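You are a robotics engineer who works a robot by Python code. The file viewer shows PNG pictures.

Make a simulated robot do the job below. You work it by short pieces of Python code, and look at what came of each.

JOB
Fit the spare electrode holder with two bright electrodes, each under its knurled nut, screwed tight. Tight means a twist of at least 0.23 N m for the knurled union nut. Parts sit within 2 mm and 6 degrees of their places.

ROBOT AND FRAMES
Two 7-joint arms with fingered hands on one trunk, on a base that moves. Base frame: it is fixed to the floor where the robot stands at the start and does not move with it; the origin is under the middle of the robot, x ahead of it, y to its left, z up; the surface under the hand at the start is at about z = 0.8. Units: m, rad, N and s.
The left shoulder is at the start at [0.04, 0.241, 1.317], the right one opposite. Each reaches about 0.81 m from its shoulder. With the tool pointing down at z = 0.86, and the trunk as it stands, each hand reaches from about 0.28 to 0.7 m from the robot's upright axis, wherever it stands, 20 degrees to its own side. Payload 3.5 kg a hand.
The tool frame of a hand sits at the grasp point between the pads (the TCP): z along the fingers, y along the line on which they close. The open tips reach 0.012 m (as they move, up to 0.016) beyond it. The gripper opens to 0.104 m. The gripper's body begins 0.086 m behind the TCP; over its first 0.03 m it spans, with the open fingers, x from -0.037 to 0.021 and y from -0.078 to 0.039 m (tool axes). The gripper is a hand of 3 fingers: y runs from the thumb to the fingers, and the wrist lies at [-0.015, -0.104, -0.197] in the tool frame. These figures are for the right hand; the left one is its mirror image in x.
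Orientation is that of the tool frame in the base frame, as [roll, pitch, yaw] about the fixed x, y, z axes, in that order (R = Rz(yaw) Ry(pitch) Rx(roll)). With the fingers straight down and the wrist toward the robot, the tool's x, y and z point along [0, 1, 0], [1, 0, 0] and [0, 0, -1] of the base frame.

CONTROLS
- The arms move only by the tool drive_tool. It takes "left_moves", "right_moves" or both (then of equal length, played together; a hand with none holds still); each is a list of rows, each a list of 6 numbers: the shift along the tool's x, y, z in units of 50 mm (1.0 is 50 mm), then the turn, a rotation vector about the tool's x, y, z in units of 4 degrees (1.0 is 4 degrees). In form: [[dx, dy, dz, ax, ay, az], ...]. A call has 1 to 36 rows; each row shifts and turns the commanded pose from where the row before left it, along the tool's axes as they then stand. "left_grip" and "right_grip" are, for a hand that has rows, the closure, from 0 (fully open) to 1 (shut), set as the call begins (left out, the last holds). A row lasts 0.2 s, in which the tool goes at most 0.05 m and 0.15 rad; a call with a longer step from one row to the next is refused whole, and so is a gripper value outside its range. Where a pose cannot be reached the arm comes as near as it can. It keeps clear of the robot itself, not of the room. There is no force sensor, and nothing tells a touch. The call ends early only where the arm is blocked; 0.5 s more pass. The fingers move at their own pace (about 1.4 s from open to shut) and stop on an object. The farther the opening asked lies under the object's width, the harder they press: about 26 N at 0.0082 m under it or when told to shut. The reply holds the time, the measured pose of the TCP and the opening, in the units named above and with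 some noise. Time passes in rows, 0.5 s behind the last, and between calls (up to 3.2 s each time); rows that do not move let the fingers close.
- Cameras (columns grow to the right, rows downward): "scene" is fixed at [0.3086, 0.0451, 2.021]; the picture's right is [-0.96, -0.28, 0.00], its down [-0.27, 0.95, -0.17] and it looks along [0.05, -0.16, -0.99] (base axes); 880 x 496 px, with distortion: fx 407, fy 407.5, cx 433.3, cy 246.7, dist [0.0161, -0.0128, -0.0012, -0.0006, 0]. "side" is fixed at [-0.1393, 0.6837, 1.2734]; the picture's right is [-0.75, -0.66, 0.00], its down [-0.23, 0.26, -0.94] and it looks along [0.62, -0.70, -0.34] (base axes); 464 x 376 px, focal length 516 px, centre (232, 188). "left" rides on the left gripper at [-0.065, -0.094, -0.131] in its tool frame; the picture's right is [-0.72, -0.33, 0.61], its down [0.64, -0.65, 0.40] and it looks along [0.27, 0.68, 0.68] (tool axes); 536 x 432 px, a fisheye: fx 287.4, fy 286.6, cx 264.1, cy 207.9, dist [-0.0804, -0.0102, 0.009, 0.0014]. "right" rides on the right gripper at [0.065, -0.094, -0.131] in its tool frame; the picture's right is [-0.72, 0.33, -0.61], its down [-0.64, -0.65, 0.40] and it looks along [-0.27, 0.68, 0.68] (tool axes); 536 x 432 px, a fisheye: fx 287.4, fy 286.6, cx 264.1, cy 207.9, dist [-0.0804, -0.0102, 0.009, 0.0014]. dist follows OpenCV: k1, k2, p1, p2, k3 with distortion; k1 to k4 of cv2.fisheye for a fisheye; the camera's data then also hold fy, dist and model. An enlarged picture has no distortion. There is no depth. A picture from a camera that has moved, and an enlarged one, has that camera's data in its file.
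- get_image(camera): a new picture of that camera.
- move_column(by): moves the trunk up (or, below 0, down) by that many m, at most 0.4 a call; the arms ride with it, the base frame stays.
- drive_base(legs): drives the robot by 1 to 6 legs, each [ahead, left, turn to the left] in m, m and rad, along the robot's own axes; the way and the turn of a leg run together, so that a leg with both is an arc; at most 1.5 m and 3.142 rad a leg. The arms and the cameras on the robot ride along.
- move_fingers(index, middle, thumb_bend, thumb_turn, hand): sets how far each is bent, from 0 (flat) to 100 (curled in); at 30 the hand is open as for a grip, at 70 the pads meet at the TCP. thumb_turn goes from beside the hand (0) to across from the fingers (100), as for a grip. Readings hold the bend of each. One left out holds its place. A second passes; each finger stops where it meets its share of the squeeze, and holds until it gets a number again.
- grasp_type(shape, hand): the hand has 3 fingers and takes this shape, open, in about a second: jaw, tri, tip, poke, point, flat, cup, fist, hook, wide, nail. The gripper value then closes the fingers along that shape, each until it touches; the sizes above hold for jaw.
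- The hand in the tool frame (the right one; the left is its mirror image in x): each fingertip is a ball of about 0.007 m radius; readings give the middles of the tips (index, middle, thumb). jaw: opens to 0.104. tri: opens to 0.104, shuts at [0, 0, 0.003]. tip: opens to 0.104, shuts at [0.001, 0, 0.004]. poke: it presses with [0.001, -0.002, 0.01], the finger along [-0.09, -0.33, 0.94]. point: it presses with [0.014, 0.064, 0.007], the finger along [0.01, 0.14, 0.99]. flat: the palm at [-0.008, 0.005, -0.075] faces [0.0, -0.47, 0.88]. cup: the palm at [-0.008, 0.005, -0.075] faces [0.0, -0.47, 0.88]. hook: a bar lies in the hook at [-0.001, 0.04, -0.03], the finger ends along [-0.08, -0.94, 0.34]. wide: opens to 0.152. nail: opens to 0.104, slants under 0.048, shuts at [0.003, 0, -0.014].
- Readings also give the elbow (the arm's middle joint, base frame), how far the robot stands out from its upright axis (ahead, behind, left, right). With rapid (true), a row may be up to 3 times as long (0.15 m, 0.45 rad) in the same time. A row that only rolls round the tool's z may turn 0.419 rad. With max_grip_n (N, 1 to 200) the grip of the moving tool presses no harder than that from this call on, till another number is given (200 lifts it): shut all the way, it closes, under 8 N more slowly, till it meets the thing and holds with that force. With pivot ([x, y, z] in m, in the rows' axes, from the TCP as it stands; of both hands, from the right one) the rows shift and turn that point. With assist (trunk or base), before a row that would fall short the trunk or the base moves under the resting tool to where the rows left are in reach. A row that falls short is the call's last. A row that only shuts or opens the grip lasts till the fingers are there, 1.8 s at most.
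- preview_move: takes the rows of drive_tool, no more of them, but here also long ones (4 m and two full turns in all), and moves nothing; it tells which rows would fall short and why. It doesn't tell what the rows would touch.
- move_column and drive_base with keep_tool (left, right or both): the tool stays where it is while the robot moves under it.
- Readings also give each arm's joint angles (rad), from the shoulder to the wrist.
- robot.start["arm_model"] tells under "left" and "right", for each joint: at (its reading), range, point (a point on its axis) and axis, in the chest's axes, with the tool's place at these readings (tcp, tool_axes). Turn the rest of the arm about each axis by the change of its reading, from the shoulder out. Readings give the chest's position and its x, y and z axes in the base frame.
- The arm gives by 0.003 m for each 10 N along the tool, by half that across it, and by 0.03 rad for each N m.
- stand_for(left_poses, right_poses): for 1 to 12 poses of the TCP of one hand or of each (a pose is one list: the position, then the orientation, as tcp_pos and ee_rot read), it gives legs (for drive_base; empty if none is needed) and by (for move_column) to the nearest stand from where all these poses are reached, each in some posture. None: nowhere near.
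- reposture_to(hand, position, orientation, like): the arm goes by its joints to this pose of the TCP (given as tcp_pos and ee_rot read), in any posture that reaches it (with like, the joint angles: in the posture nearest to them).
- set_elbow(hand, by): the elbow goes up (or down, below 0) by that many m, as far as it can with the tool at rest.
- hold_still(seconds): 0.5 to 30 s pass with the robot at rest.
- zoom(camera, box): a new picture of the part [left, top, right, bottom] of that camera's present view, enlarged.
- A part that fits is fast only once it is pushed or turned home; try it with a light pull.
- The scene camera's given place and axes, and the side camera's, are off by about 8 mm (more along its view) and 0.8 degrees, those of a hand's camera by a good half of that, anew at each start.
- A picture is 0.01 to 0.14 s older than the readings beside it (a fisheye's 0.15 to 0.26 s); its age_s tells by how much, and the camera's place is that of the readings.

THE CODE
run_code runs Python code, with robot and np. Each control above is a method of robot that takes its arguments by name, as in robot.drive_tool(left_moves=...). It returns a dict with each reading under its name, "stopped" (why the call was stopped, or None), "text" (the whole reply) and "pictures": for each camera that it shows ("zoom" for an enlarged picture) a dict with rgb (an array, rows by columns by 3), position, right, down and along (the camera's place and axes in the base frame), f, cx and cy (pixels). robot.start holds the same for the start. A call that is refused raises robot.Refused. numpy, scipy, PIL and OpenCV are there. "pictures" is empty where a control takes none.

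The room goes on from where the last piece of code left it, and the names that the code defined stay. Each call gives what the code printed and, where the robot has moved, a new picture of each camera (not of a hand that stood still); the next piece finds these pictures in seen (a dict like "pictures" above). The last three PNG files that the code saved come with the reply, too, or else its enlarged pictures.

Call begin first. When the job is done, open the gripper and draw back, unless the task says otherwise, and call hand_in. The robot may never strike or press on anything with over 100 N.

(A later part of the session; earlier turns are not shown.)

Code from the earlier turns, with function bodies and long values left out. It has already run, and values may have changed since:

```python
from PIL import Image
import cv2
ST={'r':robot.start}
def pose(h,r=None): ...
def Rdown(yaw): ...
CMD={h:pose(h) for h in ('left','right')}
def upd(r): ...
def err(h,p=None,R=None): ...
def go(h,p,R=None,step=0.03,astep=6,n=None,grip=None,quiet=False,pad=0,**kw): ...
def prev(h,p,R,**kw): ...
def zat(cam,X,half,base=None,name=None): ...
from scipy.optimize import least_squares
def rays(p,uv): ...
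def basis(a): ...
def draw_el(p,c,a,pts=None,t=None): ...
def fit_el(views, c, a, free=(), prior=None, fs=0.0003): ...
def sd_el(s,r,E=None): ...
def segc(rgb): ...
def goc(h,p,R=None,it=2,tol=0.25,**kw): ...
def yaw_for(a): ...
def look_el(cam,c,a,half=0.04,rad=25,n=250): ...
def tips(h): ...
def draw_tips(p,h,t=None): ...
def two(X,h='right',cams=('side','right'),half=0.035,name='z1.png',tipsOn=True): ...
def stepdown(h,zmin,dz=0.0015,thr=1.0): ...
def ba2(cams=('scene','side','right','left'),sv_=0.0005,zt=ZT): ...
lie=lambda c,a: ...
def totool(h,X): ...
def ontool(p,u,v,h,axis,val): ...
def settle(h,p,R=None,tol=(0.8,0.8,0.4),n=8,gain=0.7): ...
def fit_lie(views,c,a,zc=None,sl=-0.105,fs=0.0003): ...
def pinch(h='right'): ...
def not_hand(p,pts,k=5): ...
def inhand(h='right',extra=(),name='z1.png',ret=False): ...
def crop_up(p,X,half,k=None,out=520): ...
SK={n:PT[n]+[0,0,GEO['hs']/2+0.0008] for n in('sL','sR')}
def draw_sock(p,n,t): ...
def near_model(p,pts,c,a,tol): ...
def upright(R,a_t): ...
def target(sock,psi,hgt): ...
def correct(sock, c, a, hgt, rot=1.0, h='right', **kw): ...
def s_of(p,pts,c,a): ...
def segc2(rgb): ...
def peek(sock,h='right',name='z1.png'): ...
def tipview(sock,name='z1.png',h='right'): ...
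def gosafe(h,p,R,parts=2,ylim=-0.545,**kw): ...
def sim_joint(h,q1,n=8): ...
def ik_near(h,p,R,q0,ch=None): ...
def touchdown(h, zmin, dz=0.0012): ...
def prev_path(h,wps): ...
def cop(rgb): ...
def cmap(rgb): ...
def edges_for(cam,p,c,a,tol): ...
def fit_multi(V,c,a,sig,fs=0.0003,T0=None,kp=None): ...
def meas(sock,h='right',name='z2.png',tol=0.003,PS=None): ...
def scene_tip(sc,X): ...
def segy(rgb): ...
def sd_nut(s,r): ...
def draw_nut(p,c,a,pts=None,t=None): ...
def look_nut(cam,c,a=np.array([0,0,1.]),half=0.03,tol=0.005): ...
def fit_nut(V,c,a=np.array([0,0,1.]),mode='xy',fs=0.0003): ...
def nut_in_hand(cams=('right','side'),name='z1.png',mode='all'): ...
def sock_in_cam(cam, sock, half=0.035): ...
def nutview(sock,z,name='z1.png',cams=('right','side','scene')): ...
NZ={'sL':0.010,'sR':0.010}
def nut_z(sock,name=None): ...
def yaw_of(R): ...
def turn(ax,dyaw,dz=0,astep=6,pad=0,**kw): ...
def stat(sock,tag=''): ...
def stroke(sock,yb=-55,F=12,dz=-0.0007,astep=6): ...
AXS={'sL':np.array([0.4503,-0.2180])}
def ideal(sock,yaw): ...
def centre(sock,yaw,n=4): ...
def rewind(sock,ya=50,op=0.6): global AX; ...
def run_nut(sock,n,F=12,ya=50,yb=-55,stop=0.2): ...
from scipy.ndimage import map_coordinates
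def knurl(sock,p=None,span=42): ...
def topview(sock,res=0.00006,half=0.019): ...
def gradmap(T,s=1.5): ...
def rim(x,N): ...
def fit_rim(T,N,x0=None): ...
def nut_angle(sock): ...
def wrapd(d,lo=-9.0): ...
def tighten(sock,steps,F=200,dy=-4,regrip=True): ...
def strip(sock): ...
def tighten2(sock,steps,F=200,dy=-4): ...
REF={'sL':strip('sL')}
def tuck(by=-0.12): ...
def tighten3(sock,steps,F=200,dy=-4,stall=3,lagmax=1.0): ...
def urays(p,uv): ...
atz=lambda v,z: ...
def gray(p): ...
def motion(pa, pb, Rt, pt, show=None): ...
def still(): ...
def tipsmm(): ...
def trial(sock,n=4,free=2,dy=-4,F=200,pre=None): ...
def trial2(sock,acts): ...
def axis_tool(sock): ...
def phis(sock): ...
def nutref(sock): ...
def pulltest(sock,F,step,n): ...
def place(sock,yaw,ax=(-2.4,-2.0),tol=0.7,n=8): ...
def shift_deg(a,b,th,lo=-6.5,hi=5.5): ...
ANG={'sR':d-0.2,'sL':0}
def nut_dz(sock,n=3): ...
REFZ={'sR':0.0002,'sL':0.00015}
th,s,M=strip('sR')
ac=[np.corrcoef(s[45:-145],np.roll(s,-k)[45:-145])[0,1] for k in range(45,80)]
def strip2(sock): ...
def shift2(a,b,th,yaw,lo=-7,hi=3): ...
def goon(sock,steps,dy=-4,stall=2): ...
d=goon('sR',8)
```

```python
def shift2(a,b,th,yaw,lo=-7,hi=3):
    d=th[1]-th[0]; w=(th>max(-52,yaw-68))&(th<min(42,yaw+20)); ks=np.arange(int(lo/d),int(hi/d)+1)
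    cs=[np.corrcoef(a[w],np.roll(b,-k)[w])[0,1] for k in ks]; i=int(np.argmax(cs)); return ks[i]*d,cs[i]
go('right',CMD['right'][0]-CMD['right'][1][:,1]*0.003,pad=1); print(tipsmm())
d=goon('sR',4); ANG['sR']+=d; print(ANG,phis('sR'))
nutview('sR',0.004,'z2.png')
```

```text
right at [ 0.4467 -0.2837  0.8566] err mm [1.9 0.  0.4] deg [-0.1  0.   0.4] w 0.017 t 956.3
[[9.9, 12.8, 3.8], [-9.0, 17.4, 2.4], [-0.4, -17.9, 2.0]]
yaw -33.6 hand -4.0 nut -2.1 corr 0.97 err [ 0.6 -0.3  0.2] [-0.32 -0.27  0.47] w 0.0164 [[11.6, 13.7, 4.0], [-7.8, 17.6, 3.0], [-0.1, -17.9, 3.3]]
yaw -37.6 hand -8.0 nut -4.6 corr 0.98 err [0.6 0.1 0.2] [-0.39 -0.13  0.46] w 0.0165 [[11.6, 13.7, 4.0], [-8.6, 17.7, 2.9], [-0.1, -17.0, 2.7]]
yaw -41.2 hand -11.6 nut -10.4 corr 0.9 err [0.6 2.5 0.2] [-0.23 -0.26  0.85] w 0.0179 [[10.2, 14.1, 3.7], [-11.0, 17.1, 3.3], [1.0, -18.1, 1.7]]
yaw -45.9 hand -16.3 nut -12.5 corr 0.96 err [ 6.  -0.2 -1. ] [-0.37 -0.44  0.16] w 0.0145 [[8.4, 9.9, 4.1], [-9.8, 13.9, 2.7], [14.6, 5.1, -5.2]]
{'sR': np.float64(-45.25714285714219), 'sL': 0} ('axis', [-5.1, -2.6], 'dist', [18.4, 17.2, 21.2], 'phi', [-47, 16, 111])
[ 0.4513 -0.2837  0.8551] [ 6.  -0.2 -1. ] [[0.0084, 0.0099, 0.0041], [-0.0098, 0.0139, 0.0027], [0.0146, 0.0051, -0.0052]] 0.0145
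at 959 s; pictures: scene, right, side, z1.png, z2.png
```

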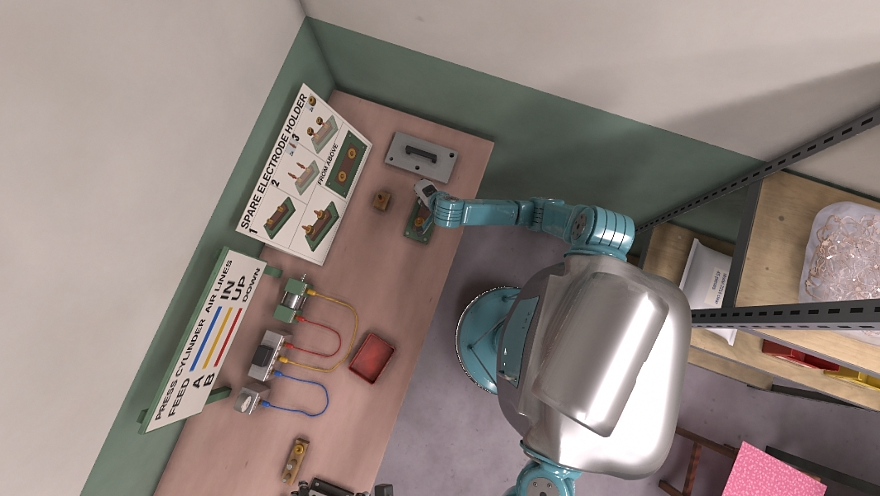

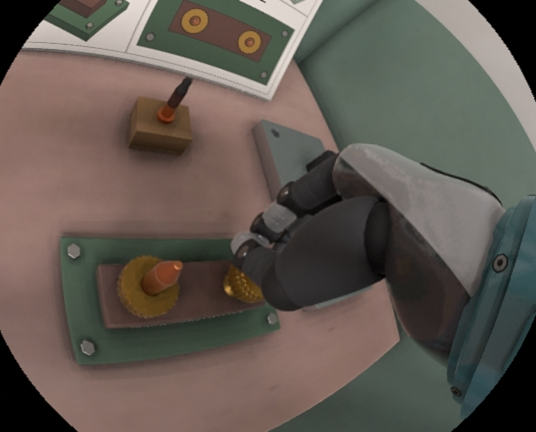

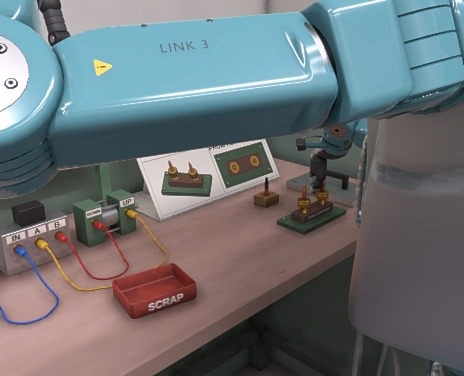

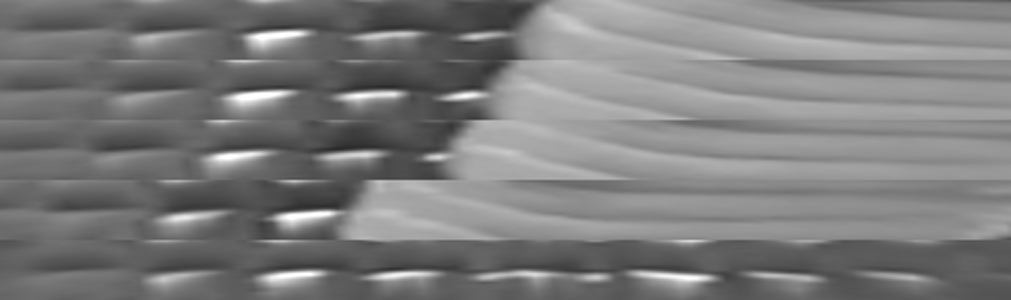

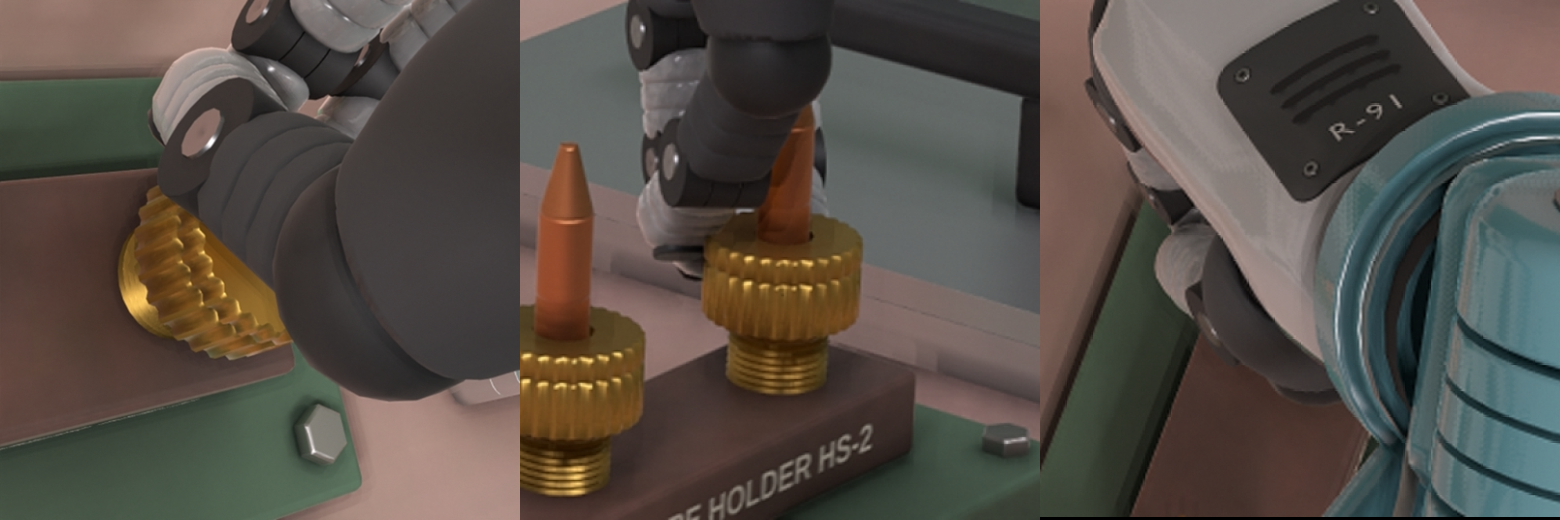

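```python
th,sA,M=strip('sR')
upd(robot.move_fingers(index=55,middle=55,hand='right')); print(pose('right')[0],tipsmm(),ST['r']['right_bend'])
go('right',CMD['right'][0]+CMD['right'][1][:,0]*0.004+CMD['right'][1][:,1]*0.003+[0,0,0.016],step=0.005,pad=1); print(tipsmm(),ST['r']['right_bend'])
upd(robot.move_fingers(thumb_bend=53,thumb_turn=100,hand='right')); upd(robot.hold_still(seconds=0.5)); print(tipsmm(),ST['r']['right_bend'],err('right')); CMD['right']=pose('right')
th,sB,M=strip('sR'); print('moved on release',shift_deg(sA,sB,th))
print(nutref('sR'),nut_dz('sR',1),nut_z('sR'))
nutview('sR',0.012,'z2.png')
```

```text
[ 0.4464 -0.2827  0.8567] [[9.6, 29.4, 0.7], [-9.2, 26.9, 2.2], [16.7, 6.5, -6.7]] [55.0, 55.0, 82.0, 93.0]
right at [ 0.4507 -0.2821  0.8712] err mm [ 0.4  0.8 -0.9] deg [-0.4 -0.  -0. ] w 0.0105 t 961.3
[[6.7, 27.0, 4.2], [-11.6, 26.9, 4.0], [15.5, 4.9, -4.9]] [55.0, 55.0, 82.0, 94.0]
[[6.3, 27.6, 4.5], [-11.6, 26.9, 4.0], [-0.5, -31.3, 3.1]] [55.0, 55.0, 53.0, 100.0] (array([ 0.5288,  0.7789, -0.896 ]), array([-0.2829,  0.0454,  0.0981]))
moved on release (np.float64(0.2142857142857082), np.float64(0.7168037250504563))
[-3.43, 0.74] [-0.12] -0.06
[ 0.4508 -0.2821  0.8712] [0. 0. 0.] [[0.0063, 0.0276, 0.0045], [-0.0116, 0.0269, 0.004], [-0.0005, -0.0313, 0.0031]] 0.0427
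at 963 s; pictures: scene, right, side, z2.png
```

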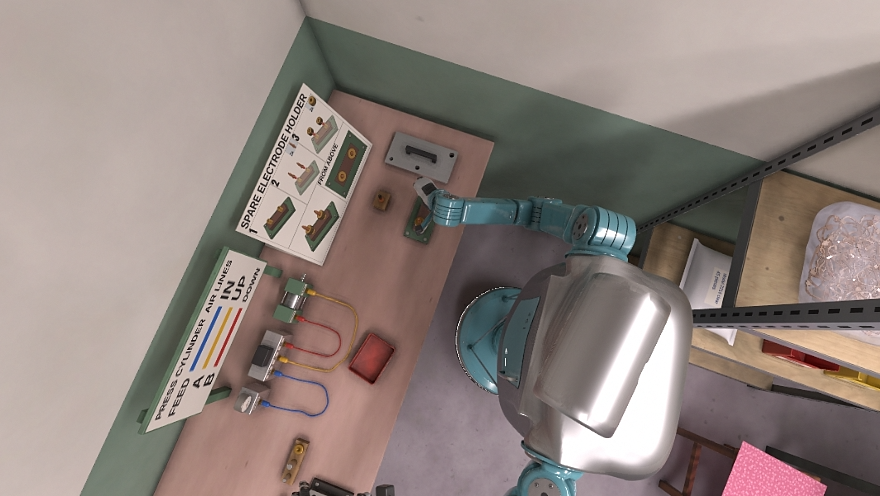

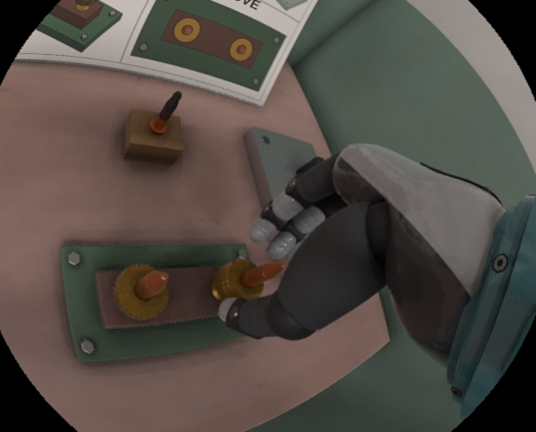

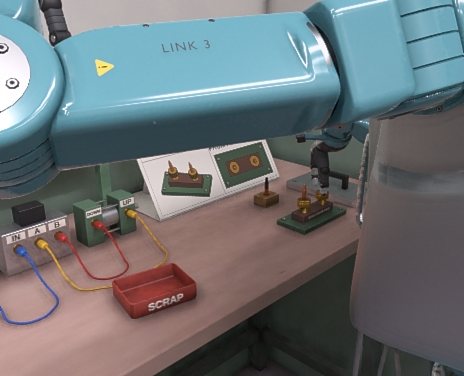

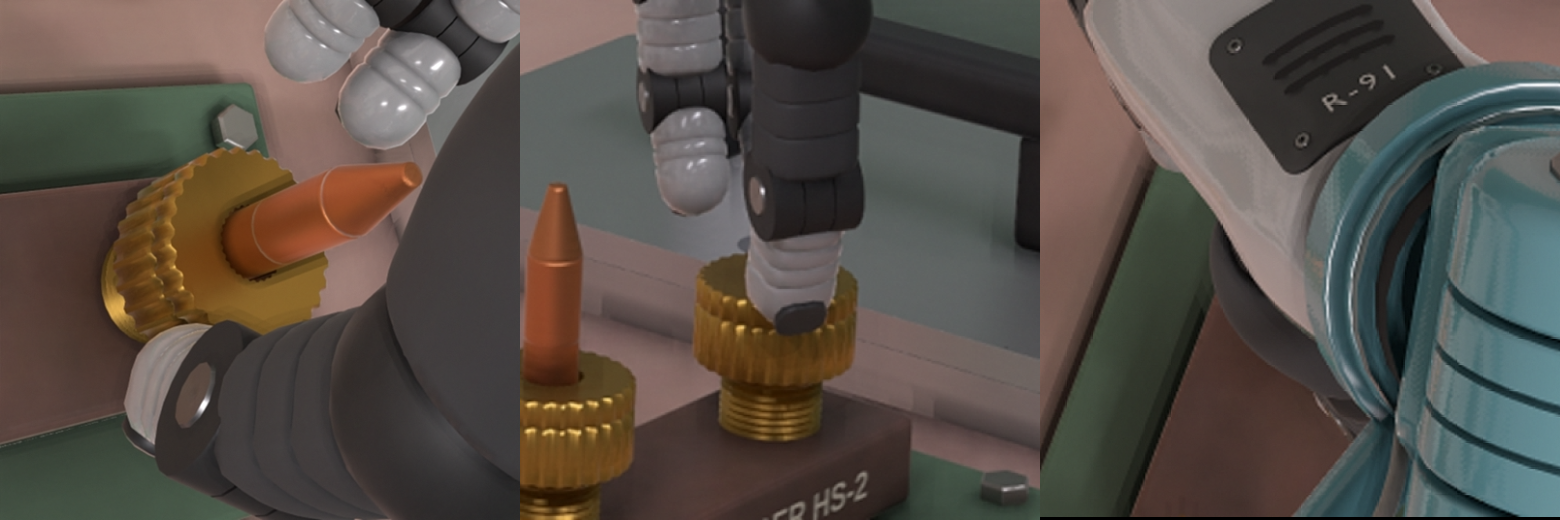

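```python
p,R=pose('right'); go('right',[p[0],p[1],0.925],Rdown(-45),step=0.015)
print(gosafe('right',[0.45,-0.25,0.925],Rdown(25),parts=2,step=0.02)); upd(robot.hold_still(seconds=0.5))
NZ['sR']=0.0001
print('R',nutref('sR'),nut_dz('sR',1),[nut_z('sR') for i in range(3)]); print('L',nutref('sL'),nut_dz('sL',1),[nut_z('sL') for i in range(3)])
REF['sR_old']=REF['sR']; REFZ['sR_old']=REFZ['sR']; REF['sR']=strip('sR'); REFZ['sR']=NZ['sR']
_=zat('side',(SK['sL']+SK['sR'])/2+[0,0,0.01],0.06,name='z1.png')
```

```text
right at [ 0.4504 -0.2834  0.9257] err mm [-0.4 -1.3  0.7] deg [-0.   0.1 -0.1] w 0.0427 t 964.0
right [0.4515, -0.267, 0.9262] err [ 1.1 -1.   1.2] elbow [0.1228, -0.36, 0.9857] right extent -0.429 q [0.267, 0.546, -0.124, 2.173, 0.314, -1.618, 0.527]
right [0.4517, -0.2501, 0.9263] err [ 1.7 -0.1  1.3] elbow [0.1233, -0.3994, 1.0145] right extent -0.471 q [0.291, 0.7, -0.105, 2.058, 0.822, -1.403, 0.002]
True
R [-3.43, 0.97] [-0.02] [np.float64(0.17), np.float64(0.17), np.float64(0.17)]
L [0.0, 1.0] [0.003] [np.float64(0.16), np.float64(0.16), np.float64(0.17)]
at 968 s; pictures: scene, right, side, z1.png
```

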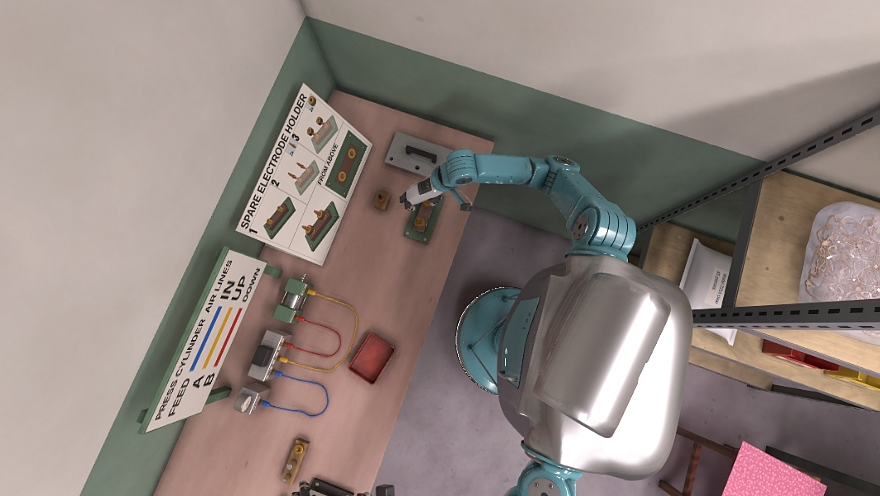

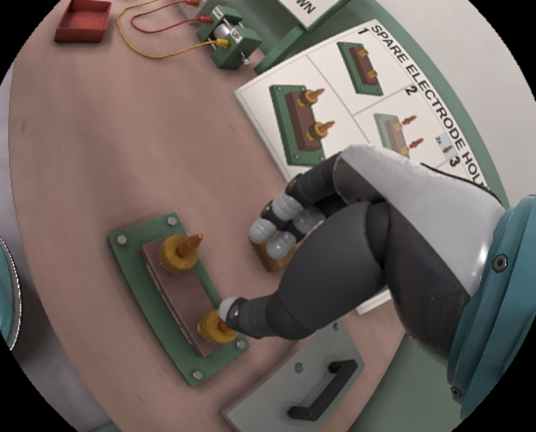

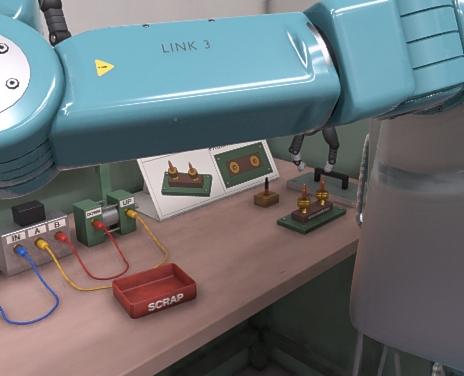

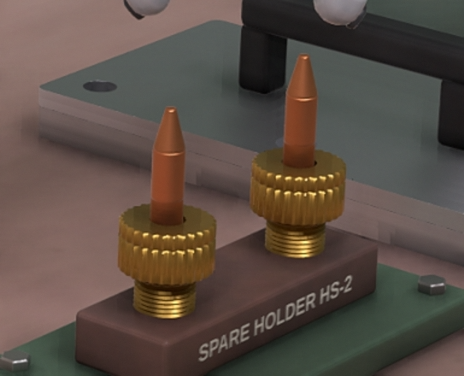

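```python
upd(robot.drive_tool(right_moves=[[0.]*6],right_grip=0.58)); print(ST['r']['right_shape'],tipsmm())
CMD['right']=pose('right'); p,R=ideal('sL',44)
print(gosafe('right',[p[0],p[1],0.922],R,parts=1,step=0.015)); settle('right',[p[0],p[1],0.918],R,tol=(1.2,1.2,3))
go('right',CMD['right'][0]+[0,0,-0.035],R,step=0.01,pad=1); print(phis('sL'))
nutview('sL',0.02,'z1.png')
```

```text
tri [[8.0, 29.0, 3.7], [-9.6, 28.1, 3.2], [0.6, -30.1, 2.9]]
right [0.451, -0.2181, 0.9225] err [-0.7 -1.5  0.5] elbow [0.145, -0.3956, 1.0201] right extent -0.47 q [0.391, 0.702, -0.213, 1.972, 1.009, -1.389, -0.293]
True
right at [ 0.4508 -0.2169  0.9177] err [-0.9 -0.3 -0.3] [-0.3 -0.   0.1] tries 1
right at [ 0.4509 -0.2156  0.8825] err mm [-1.4 -0.  -1.4] deg [-0.4  0.1  0.1] w 0.0437 t 971.5
('axis', [-1.3, -2.1], 'dist', [32.8, 32.4, 28.1], 'phi', [-18, 14, 4])
[ 0.4509 -0.2156  0.8825] [-1.4 -0.  -1.4] [[0.0089, 0.0291, 0.0043], [-0.0092, 0.0293, 0.0039], [0.0006, -0.0301, 0.0029]] 0.0437
at 971 s; pictures: scene, right, side, z1.png
```

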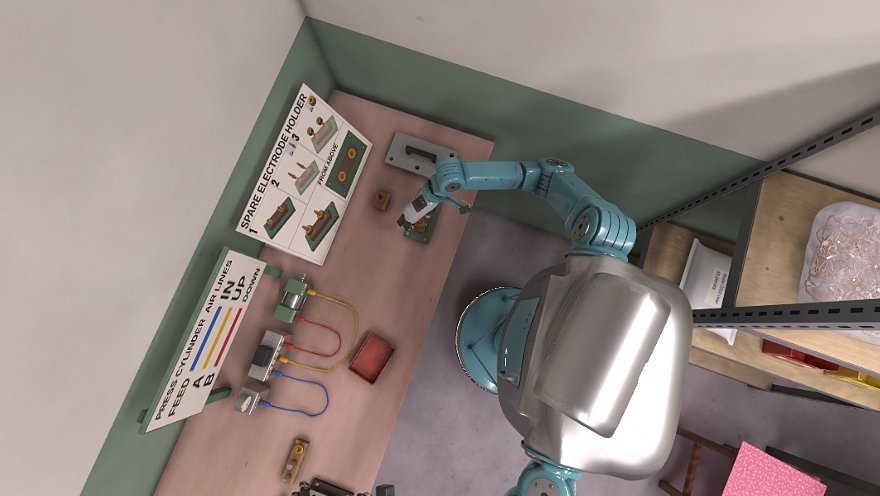

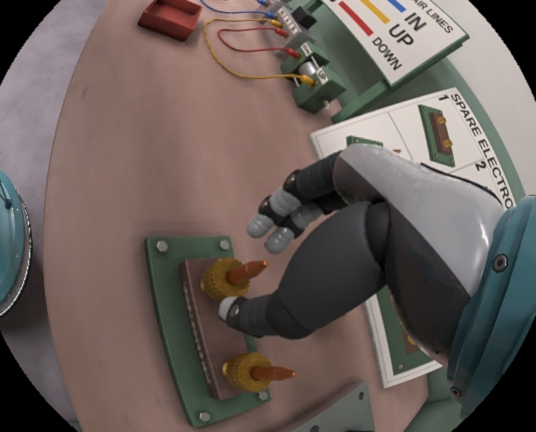

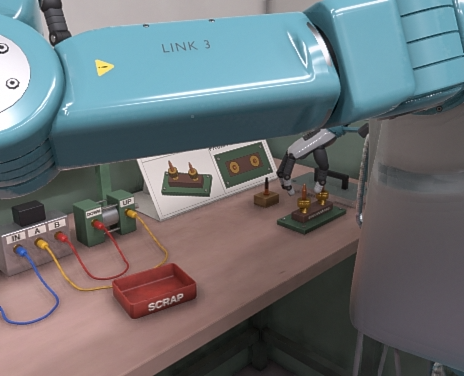

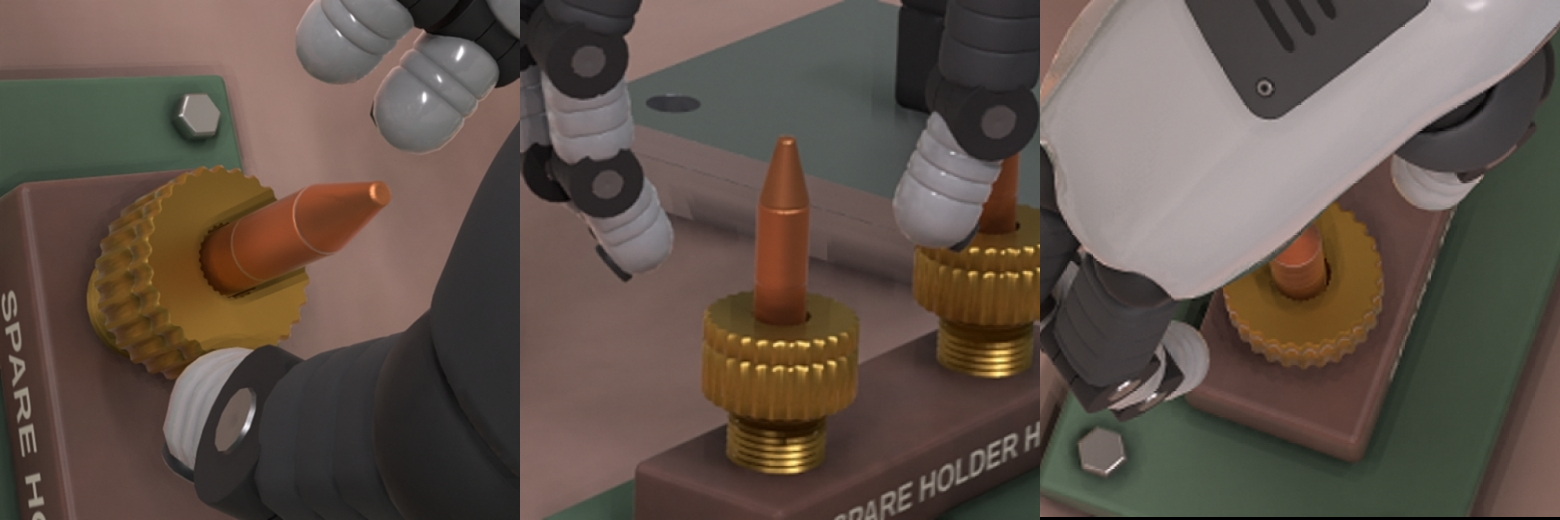

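```python
place('sL',46,ax=(-0.7,-2.0)); print(phis('sL'))
d=tighten3('sL',11,F=200,stall=3,lagmax=1.3); ANG['sL']+=d; print(ANG,phis('sL'))
```

```text
placed [ 0.5 -0.4 -0.3] [0.2 0.1 0. ] 4
('axis', [-0.0, -2.1], 'dist', [32.4, 32.7, 28.1], 'phi', [-16, 16, 1])
gripped 0.018 [[8.8, 14.9, 3.8], [-9.1, 14.2, 3.6], [-1.0, -18.8, 3.1]]
hand -3.6 nut -0.2 corr 0.97 err [0.  0.1 0.2] [ 0.07 -0.17  0.39] w 0.0158 [[10.3, 14.0, 3.8], [-9.1, 14.2, 3.6], [-1.6, -19.5, 3.2]]
hand -7.9 nut -0.2 corr 1.0 err [-0.1  0.2  0.3] [ 0.11 -0.14  0.15] w 0.0152 [[10.3, 14.0, 3.8], [-7.9, 14.9, 4.1], [-3.1, -19.0, 3.2]]
hand -11.7 nut -0.4 corr 0.99 err [-0.4  0.3  0.4] [ 0.1  -0.14  0.31] w 0.015 [[10.3, 14.0, 3.8], [-7.9, 14.9, 4.1], [-4.2, -19.9, 3.3]]
hand -15.2 nut -0.9 corr 0.99 err [-0.6  0.9  0.4] [ 0.06 -0.1   0.82] w 0.0156 [[8.2, 14.1, 4.8], [-7.9, 14.9, 4.1], [-4.2, -19.9, 3.3]]
{'sR': np.float64(-45.25714285714219), 'sL': np.float64(-0.8571428571428896)} ('axis', [-0.7, -1.5], 'dist', [18.0, 17.9, 18.7], 'phi', [-30, 24, -11])
at 983 s; pictures: scene, right, side, z1.png
```

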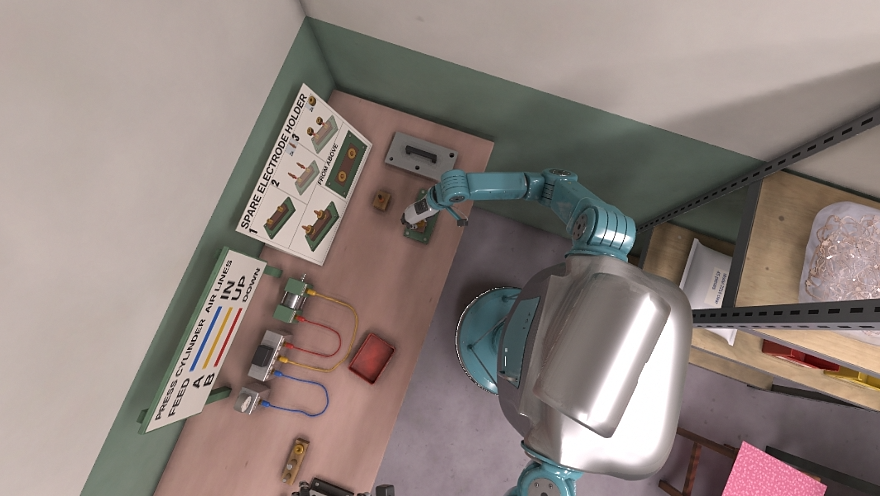

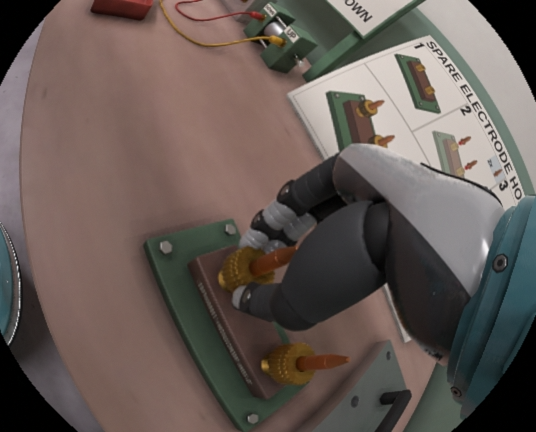

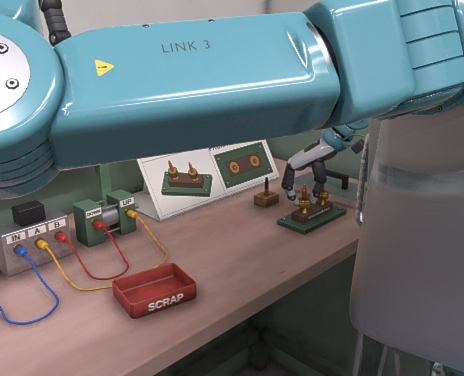

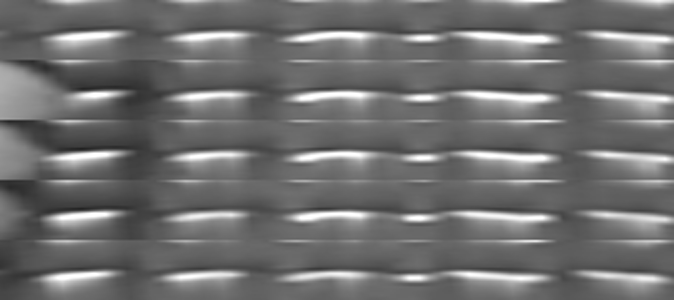

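```python
upd(robot.drive_tool(right_moves=[[0.]*6],right_grip=0.6)); upd(robot.hold_still(seconds=0.5)); print(nutref('sL')); ANG['sL']=0
place('sL',8,ax=(0.0,-2.0)); print(phis('sL'))
def loosen(sock,target,maxn=14):
    th,s0,M0=strip(sock); Ms=[M0]; tot=0
    upd(robot.drive_tool(right_moves=[[0.]*6],right_grip=1.0,max_grip_n=200)); upd(robot.hold_still(seconds=0.5)); CMD['right']=pose('right'); y0=yaw_of(pose('right')[1]); print(tipsmm())
    for i in range(maxn):
        r=turn(AXS[sock],3,pad=1); th,s,M=strip(sock); d,cc=shift_deg(s0,s,th,lo=-3,hi=9); tot+=d; s0=s; Ms.append(M); e=err('right'); hy=yaw_of(pose('right')[1])-y0
        print('hand',round(hy,1),'nut',round(tot,1),'corr',round(cc,2),'err',e[0].round(1),e[1].round(2),tipsmm(),phis(sock)[-1])
        if r['stopped'] or np.linalg.norm(e[0])>4.5 or tot>=target or hy-tot>19 or abs(phis(sock)[-1][2])>20: break
    Image.fromarray(cv2.resize(np.uint8(np.clip(np.vstack([m[:30] for m in Ms])/2.2,0,255)),None,fx=2,fy=2,interpolation=cv2.INTER_CUBIC)).save('z1.png')
    return tot
d=loosen('sL',30); ANG['sL']+=d
upd(robot.drive_tool(right_moves=[[0.]*6],right_grip=0.6)); upd(robot.hold_still(seconds=0.5)); CMD['right']=pose('right'); print(ANG,nutref('sL'),nut_dz('sL',1),nut_z('sL'))
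```

```text
[0.0, 1.0]
placed [-0.4  0.1  0.6] [ 0.1 -0.1  0.1] 4
('axis', [-0.2, -1.6], 'dist', [30.7, 30.5, 26.7], 'phi', [-18, 17, 0])
[[8.7, 16.7, 4.7], [-9.3, 14.0, 3.9], [0.4, -19.9, 2.7]]
hand 2.5 nut 0.0 corr 1.0 err [ 0.  -0.2 -0.2] [-0.05 -0.07 -0.48] [[8.7, 16.7, 4.7], [-8.6, 13.9, 3.0], [0.8, -19.9, 2.8]] [-24, 30, 1]
hand 5.7 nut 0.2 corr 1.0 err [ 0.  -0.2 -0.2] [-0.11 -0.03 -0.33] [[9.3, 16.1, 2.8], [-8.6, 13.9, 3.0], [1.1, -19.2, 2.3]] [-27, 30, 2]
hand 8.3 nut 0.4 corr 1.0 err [ 0.3 -0.4 -0.3] [-0.35 -0.22 -0.69] [[9.3, 16.1, 2.8], [-9.2, 13.0, 2.4], [1.3, -18.8, 3.7]] [-26, 34, 2]
hand 11.3 nut 0.6 corr 1.0 err [ 0.3 -0.6 -0.3] [-0.16 -0.06 -0.66] [[8.7, 15.9, 4.2], [-10.1, 13.5, 3.1], [1.3, -18.8, 3.7]] [-24, 36, 1]
hand 14.3 nut 0.9 corr 1.0 err [ 0.5 -1.  -0.4] [-0.45 -0.25 -0.73] [[8.7, 15.9, 4.2], [-10.1, 13.5, 3.1], [3.2, -19.3, 2.1]] [-23, 37, 6]
hand 17.0 nut 1.1 corr 0.99 err [ 0.4  1.2 -0.4] [-0.44 -0.4  -0.98] [[9.0, 16.7, 3.6], [-10.1, 13.5, 3.1], [3.2, -19.3, 2.1]] [-27, 30, 13]
hand 19.7 nut 1.3 corr 0.99 err [ 0.5  0.7 -0.5] [-0.19 -0.49 -1.29] [[9.8, 15.7, 3.2], [-10.1, 13.5, 3.1], [3.2, -19.3, 2.1]] [-29, 32, 11]
hand 23.0 nut 4.3 corr 0.98 err [ 0.7  0.6 -0.4] [-0.55 -0.54 -1.02] [[9.8, 15.7, 3.2], [-10.1, 13.5, 3.1], [2.0, -19.5, 1.7]] [-28, 32, 7]
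hand 25.7 nut 8.6 corr 0.94 err [ 0.8  0.8 -0.3] [-0.55 -0.31 -1.33] [[9.8, 15.7, 3.2], [-10.1, 13.5, 3.1], [1.3, -18.5, 1.9]] [-28, 32, 5]
hand 29.0 nut 13.9 corr 0.91 err [ 0.8  1.2 -0.2] [-0.42 -0.39 -1.01] [[9.8, 15.7, 3.2], [-10.1, 13.5, 3.1], [-0.5, -20.1, 1.8]] [-28, 31, -1]
hand 31.9 nut 22.3 corr 0.86 err [-0.  -1.2 -0.9] [-0.08 -0.44 -1.09] [[9.0, 15.0, 4.1], [-8.7, 12.5, 4.1], [-2.6, -17.9, 2.6]] [-27, 36, -12]
hand 35.2 nut 21.9 corr 0.99 err [ 0.6  2.5 -1.6] [-0.25 -0.16 -0.76] [[9.0, 15.0, 4.1], [-8.9, 13.3, 3.6], [-5.9, -18.7, 1.8]] [-29, 24, -18]
hand 38.3 nut 24.0 corr 0.98 err [ 0.9  2.1 -1.5] [ 0.01 -0.24 -0.67] [[9.0, 15.0, 4.1], [-8.9, 13.3, 3.6], [-5.0, -18.7, 1.8]] [-27, 26, -16]
hand 41.1 nut 24.2 corr 1.0 err [ 0.   0.6 -2.6] [-0.06 -0.25 -0.86] [[9.0, 15.0, 4.1], [-8.9, 13.3, 3.6], [-2.9, -18.1, 2.2]] [-28, 30, -10]
{'sR': np.float64(-45.25714285714219), 'sL': np.float64(24.214285714286632)} [-3.43, 0.95] [0.059] 0.22
at 1003 s; pictures: scene, right, side, z1.png
```

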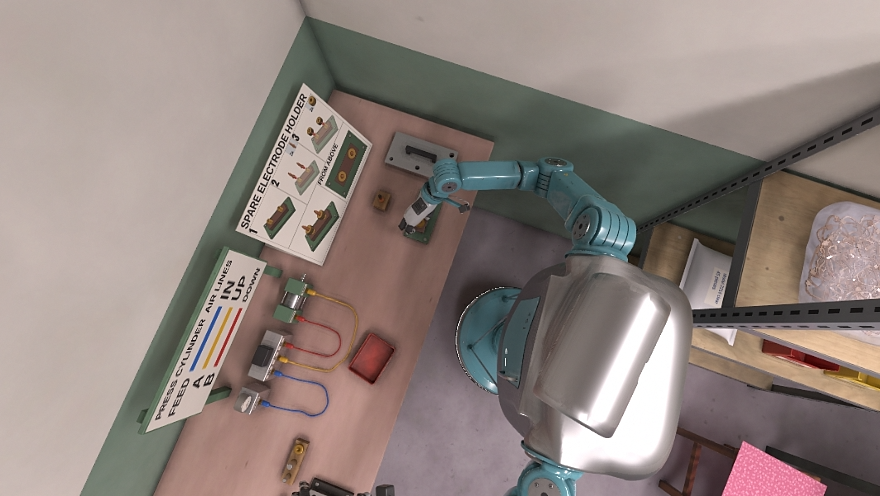

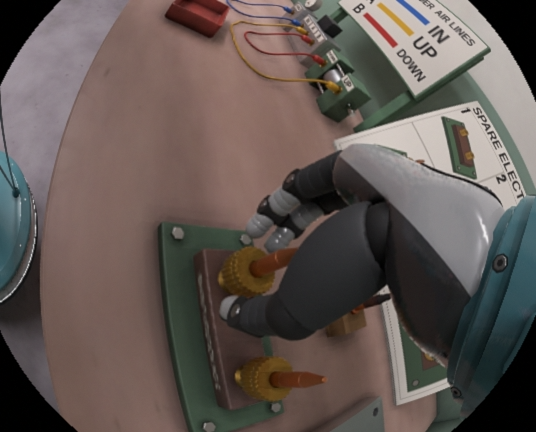

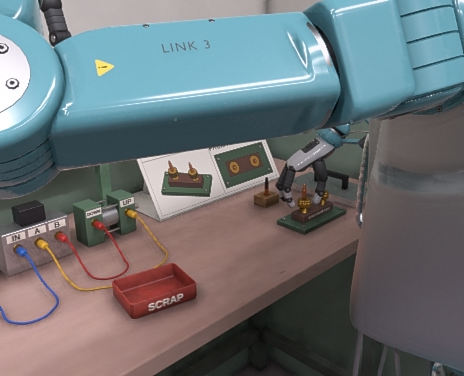

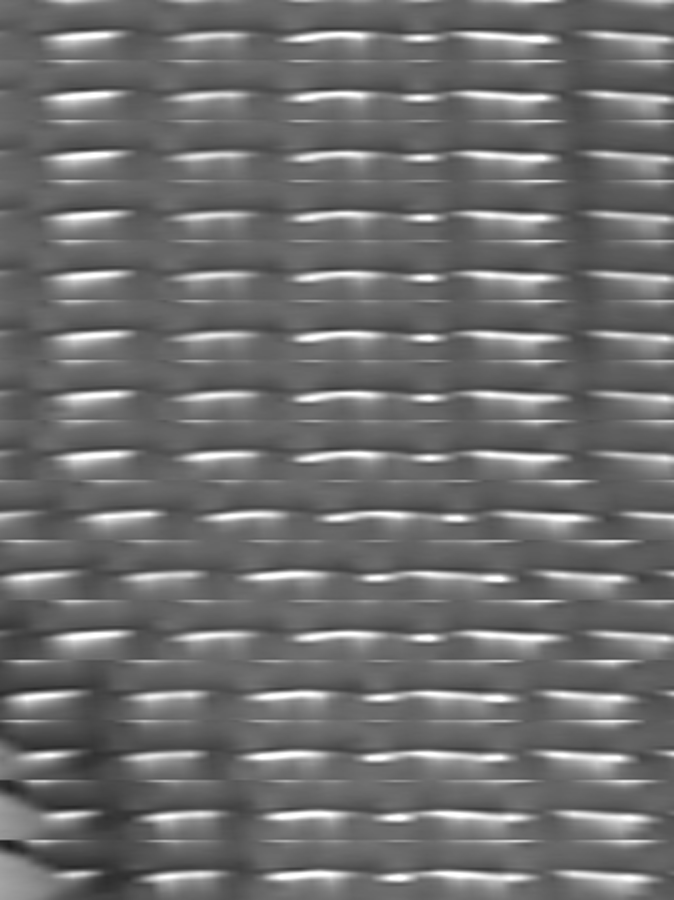

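```python
ANG['sL']=23.2
tuck(-0.02); CMD['right']=pose('right'); print(prev('right',*ideal('sL',56)))
place('sL',56,ax=(-0.7,-2.0)); print(phis('sL')); stat('sL')
def shift2(a,b,th,yaw,lo=-8,hi=3):
    d=th[1]-th[0]; w=(th>max(-48,yaw-62))&(th<min(45,yaw+20)); ks=np.arange(int(lo/d),int(hi/d)+1)
    cs=[np.corrcoef(a[w],np.roll(b,-k)[w])[0,1] for k in ks]; i=int(np.argmax(cs)); return ks[i]*d,cs[i]
def goon(sock,steps,dy=-4,wmax=14,target=-99,w0=0):
    th,s0,M0=strip2(sock); Ms=[M0]; tot=0; y0=yaw_of(pose('right')[1])
    for i in range(steps):
        r=turn(AXS[sock],dy,pad=1); y=yaw_of(pose('right')[1]); th,s,M=strip2(sock); d,cc=shift2(s0,s,th,y); tot+=d; ANG[sock]+=d; s0=s; Ms.append(M); e=err('right'); ph=phis(sock)[-1]
        print('yaw',round(y,1),'hand',round(y-y0,1),'nut',round(ANG[sock],1),'windup',round(w0+tot-y+y0,1),'corr',round(cc,2),'err',e[0].round(1),e[1].round(2),tipsmm(),ph)
        if r['stopped'] or np.linalg.norm(e[0])>4 or w0+tot-y+y0>wmax or abs(ph[2])>16 or ANG[sock]<target: break
    Image.fromarray(cv2.resize(np.uint8(np.clip(np.vstack([m[:30] for m in Ms])/2.2,0,255)),None,fx=3,fy=2,interpolation=cv2.INTER_CUBIC)).save('z1.png')
    return w0+tot-y+y0
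upd(robot.drive_tool(right_moves=[[0.]*6],right_grip=1.0,max_grip_n=200)); upd(robot.hold_still(seconds=0.5)); CMD['right']=pose('right'); print(tipsmm(),phis('sL'))
W=goon('sL',12,wmax=15,target=-10)
```

```text
elbow [0.1306, -0.369, 0.9934] ext -0.439 [0.309, 0.588, -0.187, 1.81, 0.983, -1.314, -0.56]
every row is in reach
right fingertips at the last pose, as now bent (base frame): [[0.459, -0.189, 0.853], [0.474, -0.199, 0.853], [0.436, -0.242, 0.854]]
placed [ 0.3 -0.2  0.1] [0.  0.1 0.3] 1
('axis', [-0.3, -1.9], 'dist', [31.9, 31.7, 27.9], 'phi', [-17, 16, -1])
 yaw 56.3 tcp [ 0.4511 -0.2162  0.8563] err [0. 0. 0.] [0. 0. 0.] nut 0.26 w 0.0428 tips [[9.2, 28.5, 4.7], [-8.9, 28.6, 4.2], [-1.0, -29.8, 3.3]] ext -0.443
[[9.1, 15.3, 4.1], [-10.3, 15.2, 3.8], [1.2, -18.9, 2.7]] ('axis', [-0.1, -1.8], 'dist', [19.5, 19.8, 17.1], 'phi', [-28, 31, 4])
yaw 52.4 hand -3.9 nut 23.2 windup 3.9 corr 1.0 err [-0.5  0.2  0. ] [-0.04 -0.05  0.1 ] [[8.8, 14.3, 2.7], [-8.9, 14.6, 3.9], [-0.7, -19.0, 2.8]] [-31, 27, 0]
yaw 48.5 hand -7.7 nut 23.2 windup 7.7 corr 1.0 err [-0.8  0.4  0.1] [ 0.12 -0.03  0.26] [[10.3, 14.3, 2.9], [-8.9, 14.6, 3.9], [-1.6, -18.5, 2.9]] [-35, 26, -2]
yaw 44.7 hand -11.6 nut 23.2 windup 11.6 corr 0.99 err [-2.1  1.6 -1.3] [ 0.12 -0.2   0.43] [[10.3, 14.3, 2.9], [-10.1, 14.6, 4.4], [-3.1, -17.5, 2.3]] [-40, 25, -1]
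yaw 40.9 hand -15.4 nut 22.5 windup 14.6 corr 0.98 err [-2.2  1.4 -1.3] [ 0.11 -0.21  0.64] [[10.9, 14.3, 3.8], [-10.1, 14.6, 4.4], [-3.1, -17.5, 2.3]] [-41, 25, -2]
yaw 37.1 hand -19.1 nut 18.6 windup 14.5 corr 0.85 err [-2.1  1.9 -1.3] [ 0.22 -0.2   0.86] [[8.8, 13.6, 3.3], [-10.3, 14.5, 3.6], [-3.1, -17.5, 2.3]] [-38, 25, -1]
yaw 33.0 hand -23.3 nut 15.7 windup 15.8 corr 0.98 err [-2.1  1.9 -1.2] [-0.12 -0.35  0.74] [[9.2, 14.4, 3.9], [-10.0, 13.6, 4.0], [-3.1, -17.5, 2.3]] [-38, 26, -1]
at 1013 s; pictures: scene, right, side, z1.png
```

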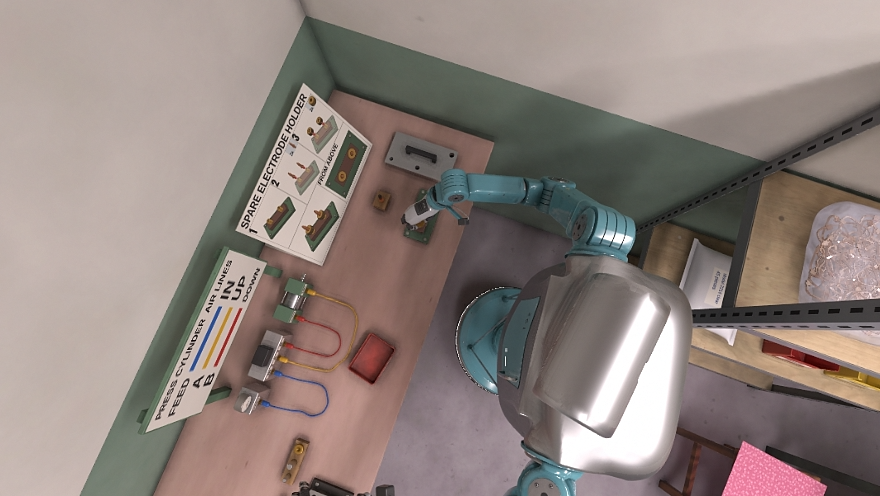

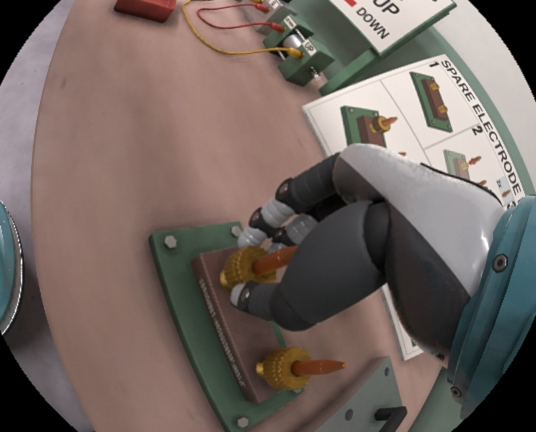

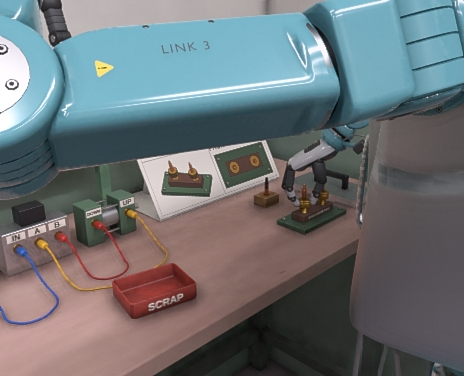

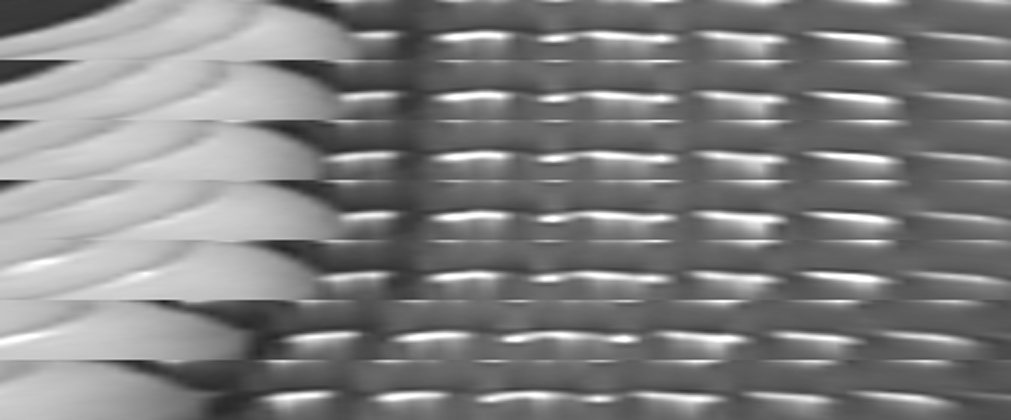

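```python
W=goon('sL',8,dy=-3,wmax=21,target=-8,w0=W)
```

```text
yaw 29.8 hand -3.2 nut 15.3 windup 18.6 corr 0.99 err [-1.  -0.3  0.2] [ 0.1  -0.41  0.53] [[7.4, 14.8, 4.1], [-10.0, 13.6, 4.0], [-2.2, -18.2, 1.4]] [-26, 34, -6]
yaw 27.0 hand -6.0 nut 14.6 windup 20.7 corr 0.99 err [-0.8 -0.4  0.1] [ 0.1  -0.46  0.72] [[7.4, 14.8, 4.1], [-9.7, 13.2, 2.8], [-2.5, -19.4, 1.9]] [-25, 34, -7]
yaw 23.9 hand -9.1 nut 12.1 windup 21.3 corr 0.98 err [-0.8 -0.5  0.2] [ 0.15 -0.5   0.63] [[7.4, 14.8, 4.1], [-9.7, 13.2, 2.8], [-2.5, -19.4, 1.9]] [-25, 34, -8]
at 1014 s; pictures: scene, right, side, z1.png
```

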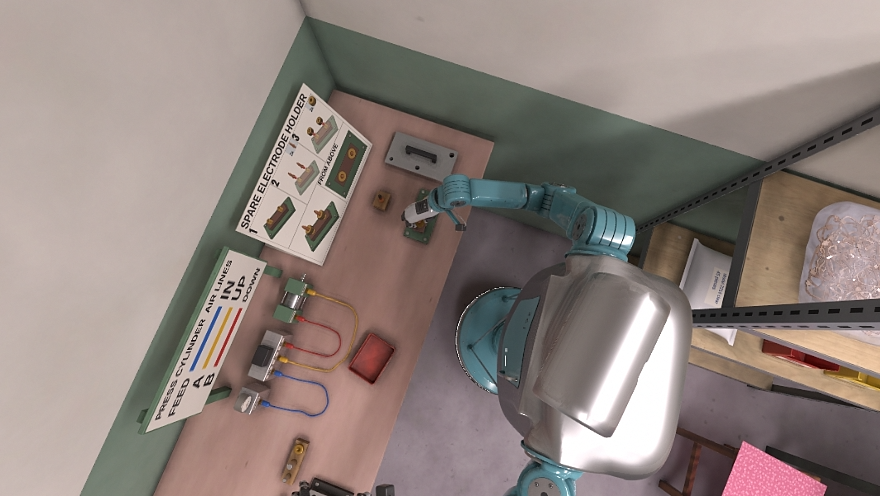

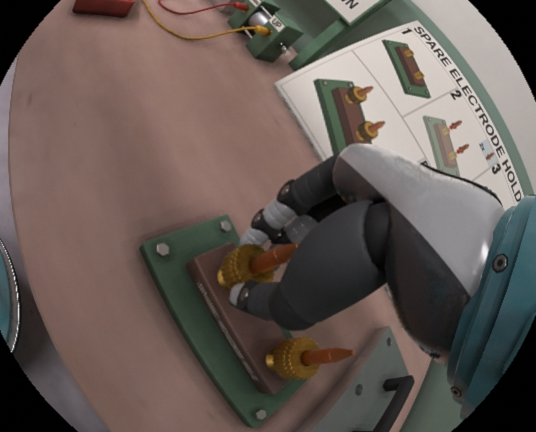

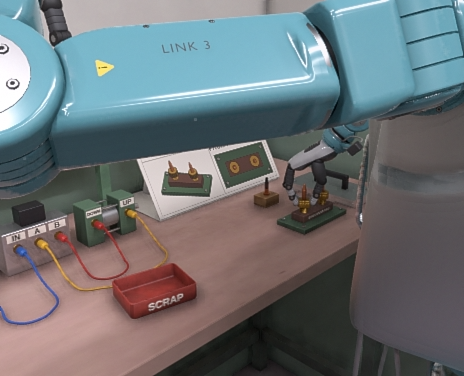

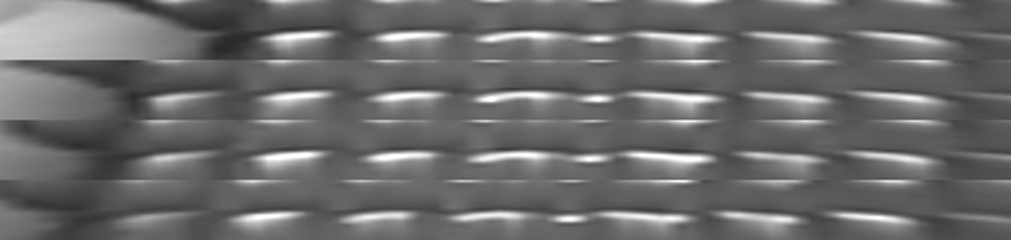

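```python
W=goon('sL',10,dy=-3,wmax=29,target=-8,w0=W)
```

```text
yaw 20.9 hand -3.0 nut 9.6 windup 21.8 corr 0.98 err [-0.9 -0.6  0.2] [-0.    0.01  0.65] [[7.4, 14.8, 4.1], [-9.7, 13.2, 2.8], [-2.5, -19.4, 1.9]] [-25, 35, -8]
yaw 17.8 hand -6.1 nut 7.5 windup 22.7 corr 0.98 err [-0.   0.5 -1.8] [-0.29 -0.02  0.55] [[7.4, 14.8, 4.1], [-9.7, 13.2, 2.8], [-2.5, -19.4, 1.9]] [-26, 31, -6]
yaw 15.0 hand -8.9 nut 5.0 windup 23.1 corr 0.98 err [-0.1  0.5 -1.8] [-0.14 -0.15  0.69] [[7.4, 14.8, 4.1], [-9.7, 13.2, 2.8], [-2.5, -19.4, 1.9]] [-26, 31, -6]
yaw 12.0 hand -11.9 nut 1.8 windup 22.9 corr 0.97 err [-0.2  0.6 -1.8] [-0.25 -0.23  0.71] [[6.4, 15.0, 3.5], [-9.7, 13.2, 2.8], [-2.5, -19.4, 1.9]] [-23, 31, -6]
yaw 9.1 hand -14.8 nut -0.7 windup 23.3 corr 0.97 err [-0.1  0.5 -1.8] [-0.17 -0.37  0.79] [[6.4, 15.0, 3.5], [-9.7, 13.2, 2.8], [-2.5, -19.4, 1.9]] [-23, 31, -6]
yaw 6.2 hand -17.7 nut -2.9 windup 24.0 corr 0.98 err [-0.5 -0.1 -0.6] [-0.24 -0.48  0.92] [[6.4, 15.0, 3.5], [-9.7, 13.2, 2.8], [-2.5, -19.4, 1.9]] [-22, 34, -8]
yaw 2.9 hand -21.0 nut -4.7 windup 25.5 corr 0.98 err [-0.5 -0.4 -0.6] [-0.38 -0.42  0.66] [[7.2, 16.5, 4.3], [-9.7, 13.2, 2.8], [-2.5, -19.4, 1.9]] [-21, 35, -9]
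yaw 0.3 hand -23.6 nut -5.7 windup 27.0 corr 0.99 err [-1.2 -0.7 -1.2] [-0.4  -0.57  1.02] [[7.2, 16.5, 4.3], [-9.7, 13.2, 2.8], [-2.5, -19.4, 1.9]] [-21, 37, -9]
yaw -3.4 hand -27.3 nut -6.1 windup 30.4 corr 0.98 err [-0.2 -2.2 -0.6] [-0.37 -0.44  0.36] [[7.2, 16.5, 4.3], [-8.2, 12.3, 2.8], [-1.0, -18.8, 3.3]] [-16, 36, -10]
at 1020 s; pictures: scene, right, side, z1.png
```

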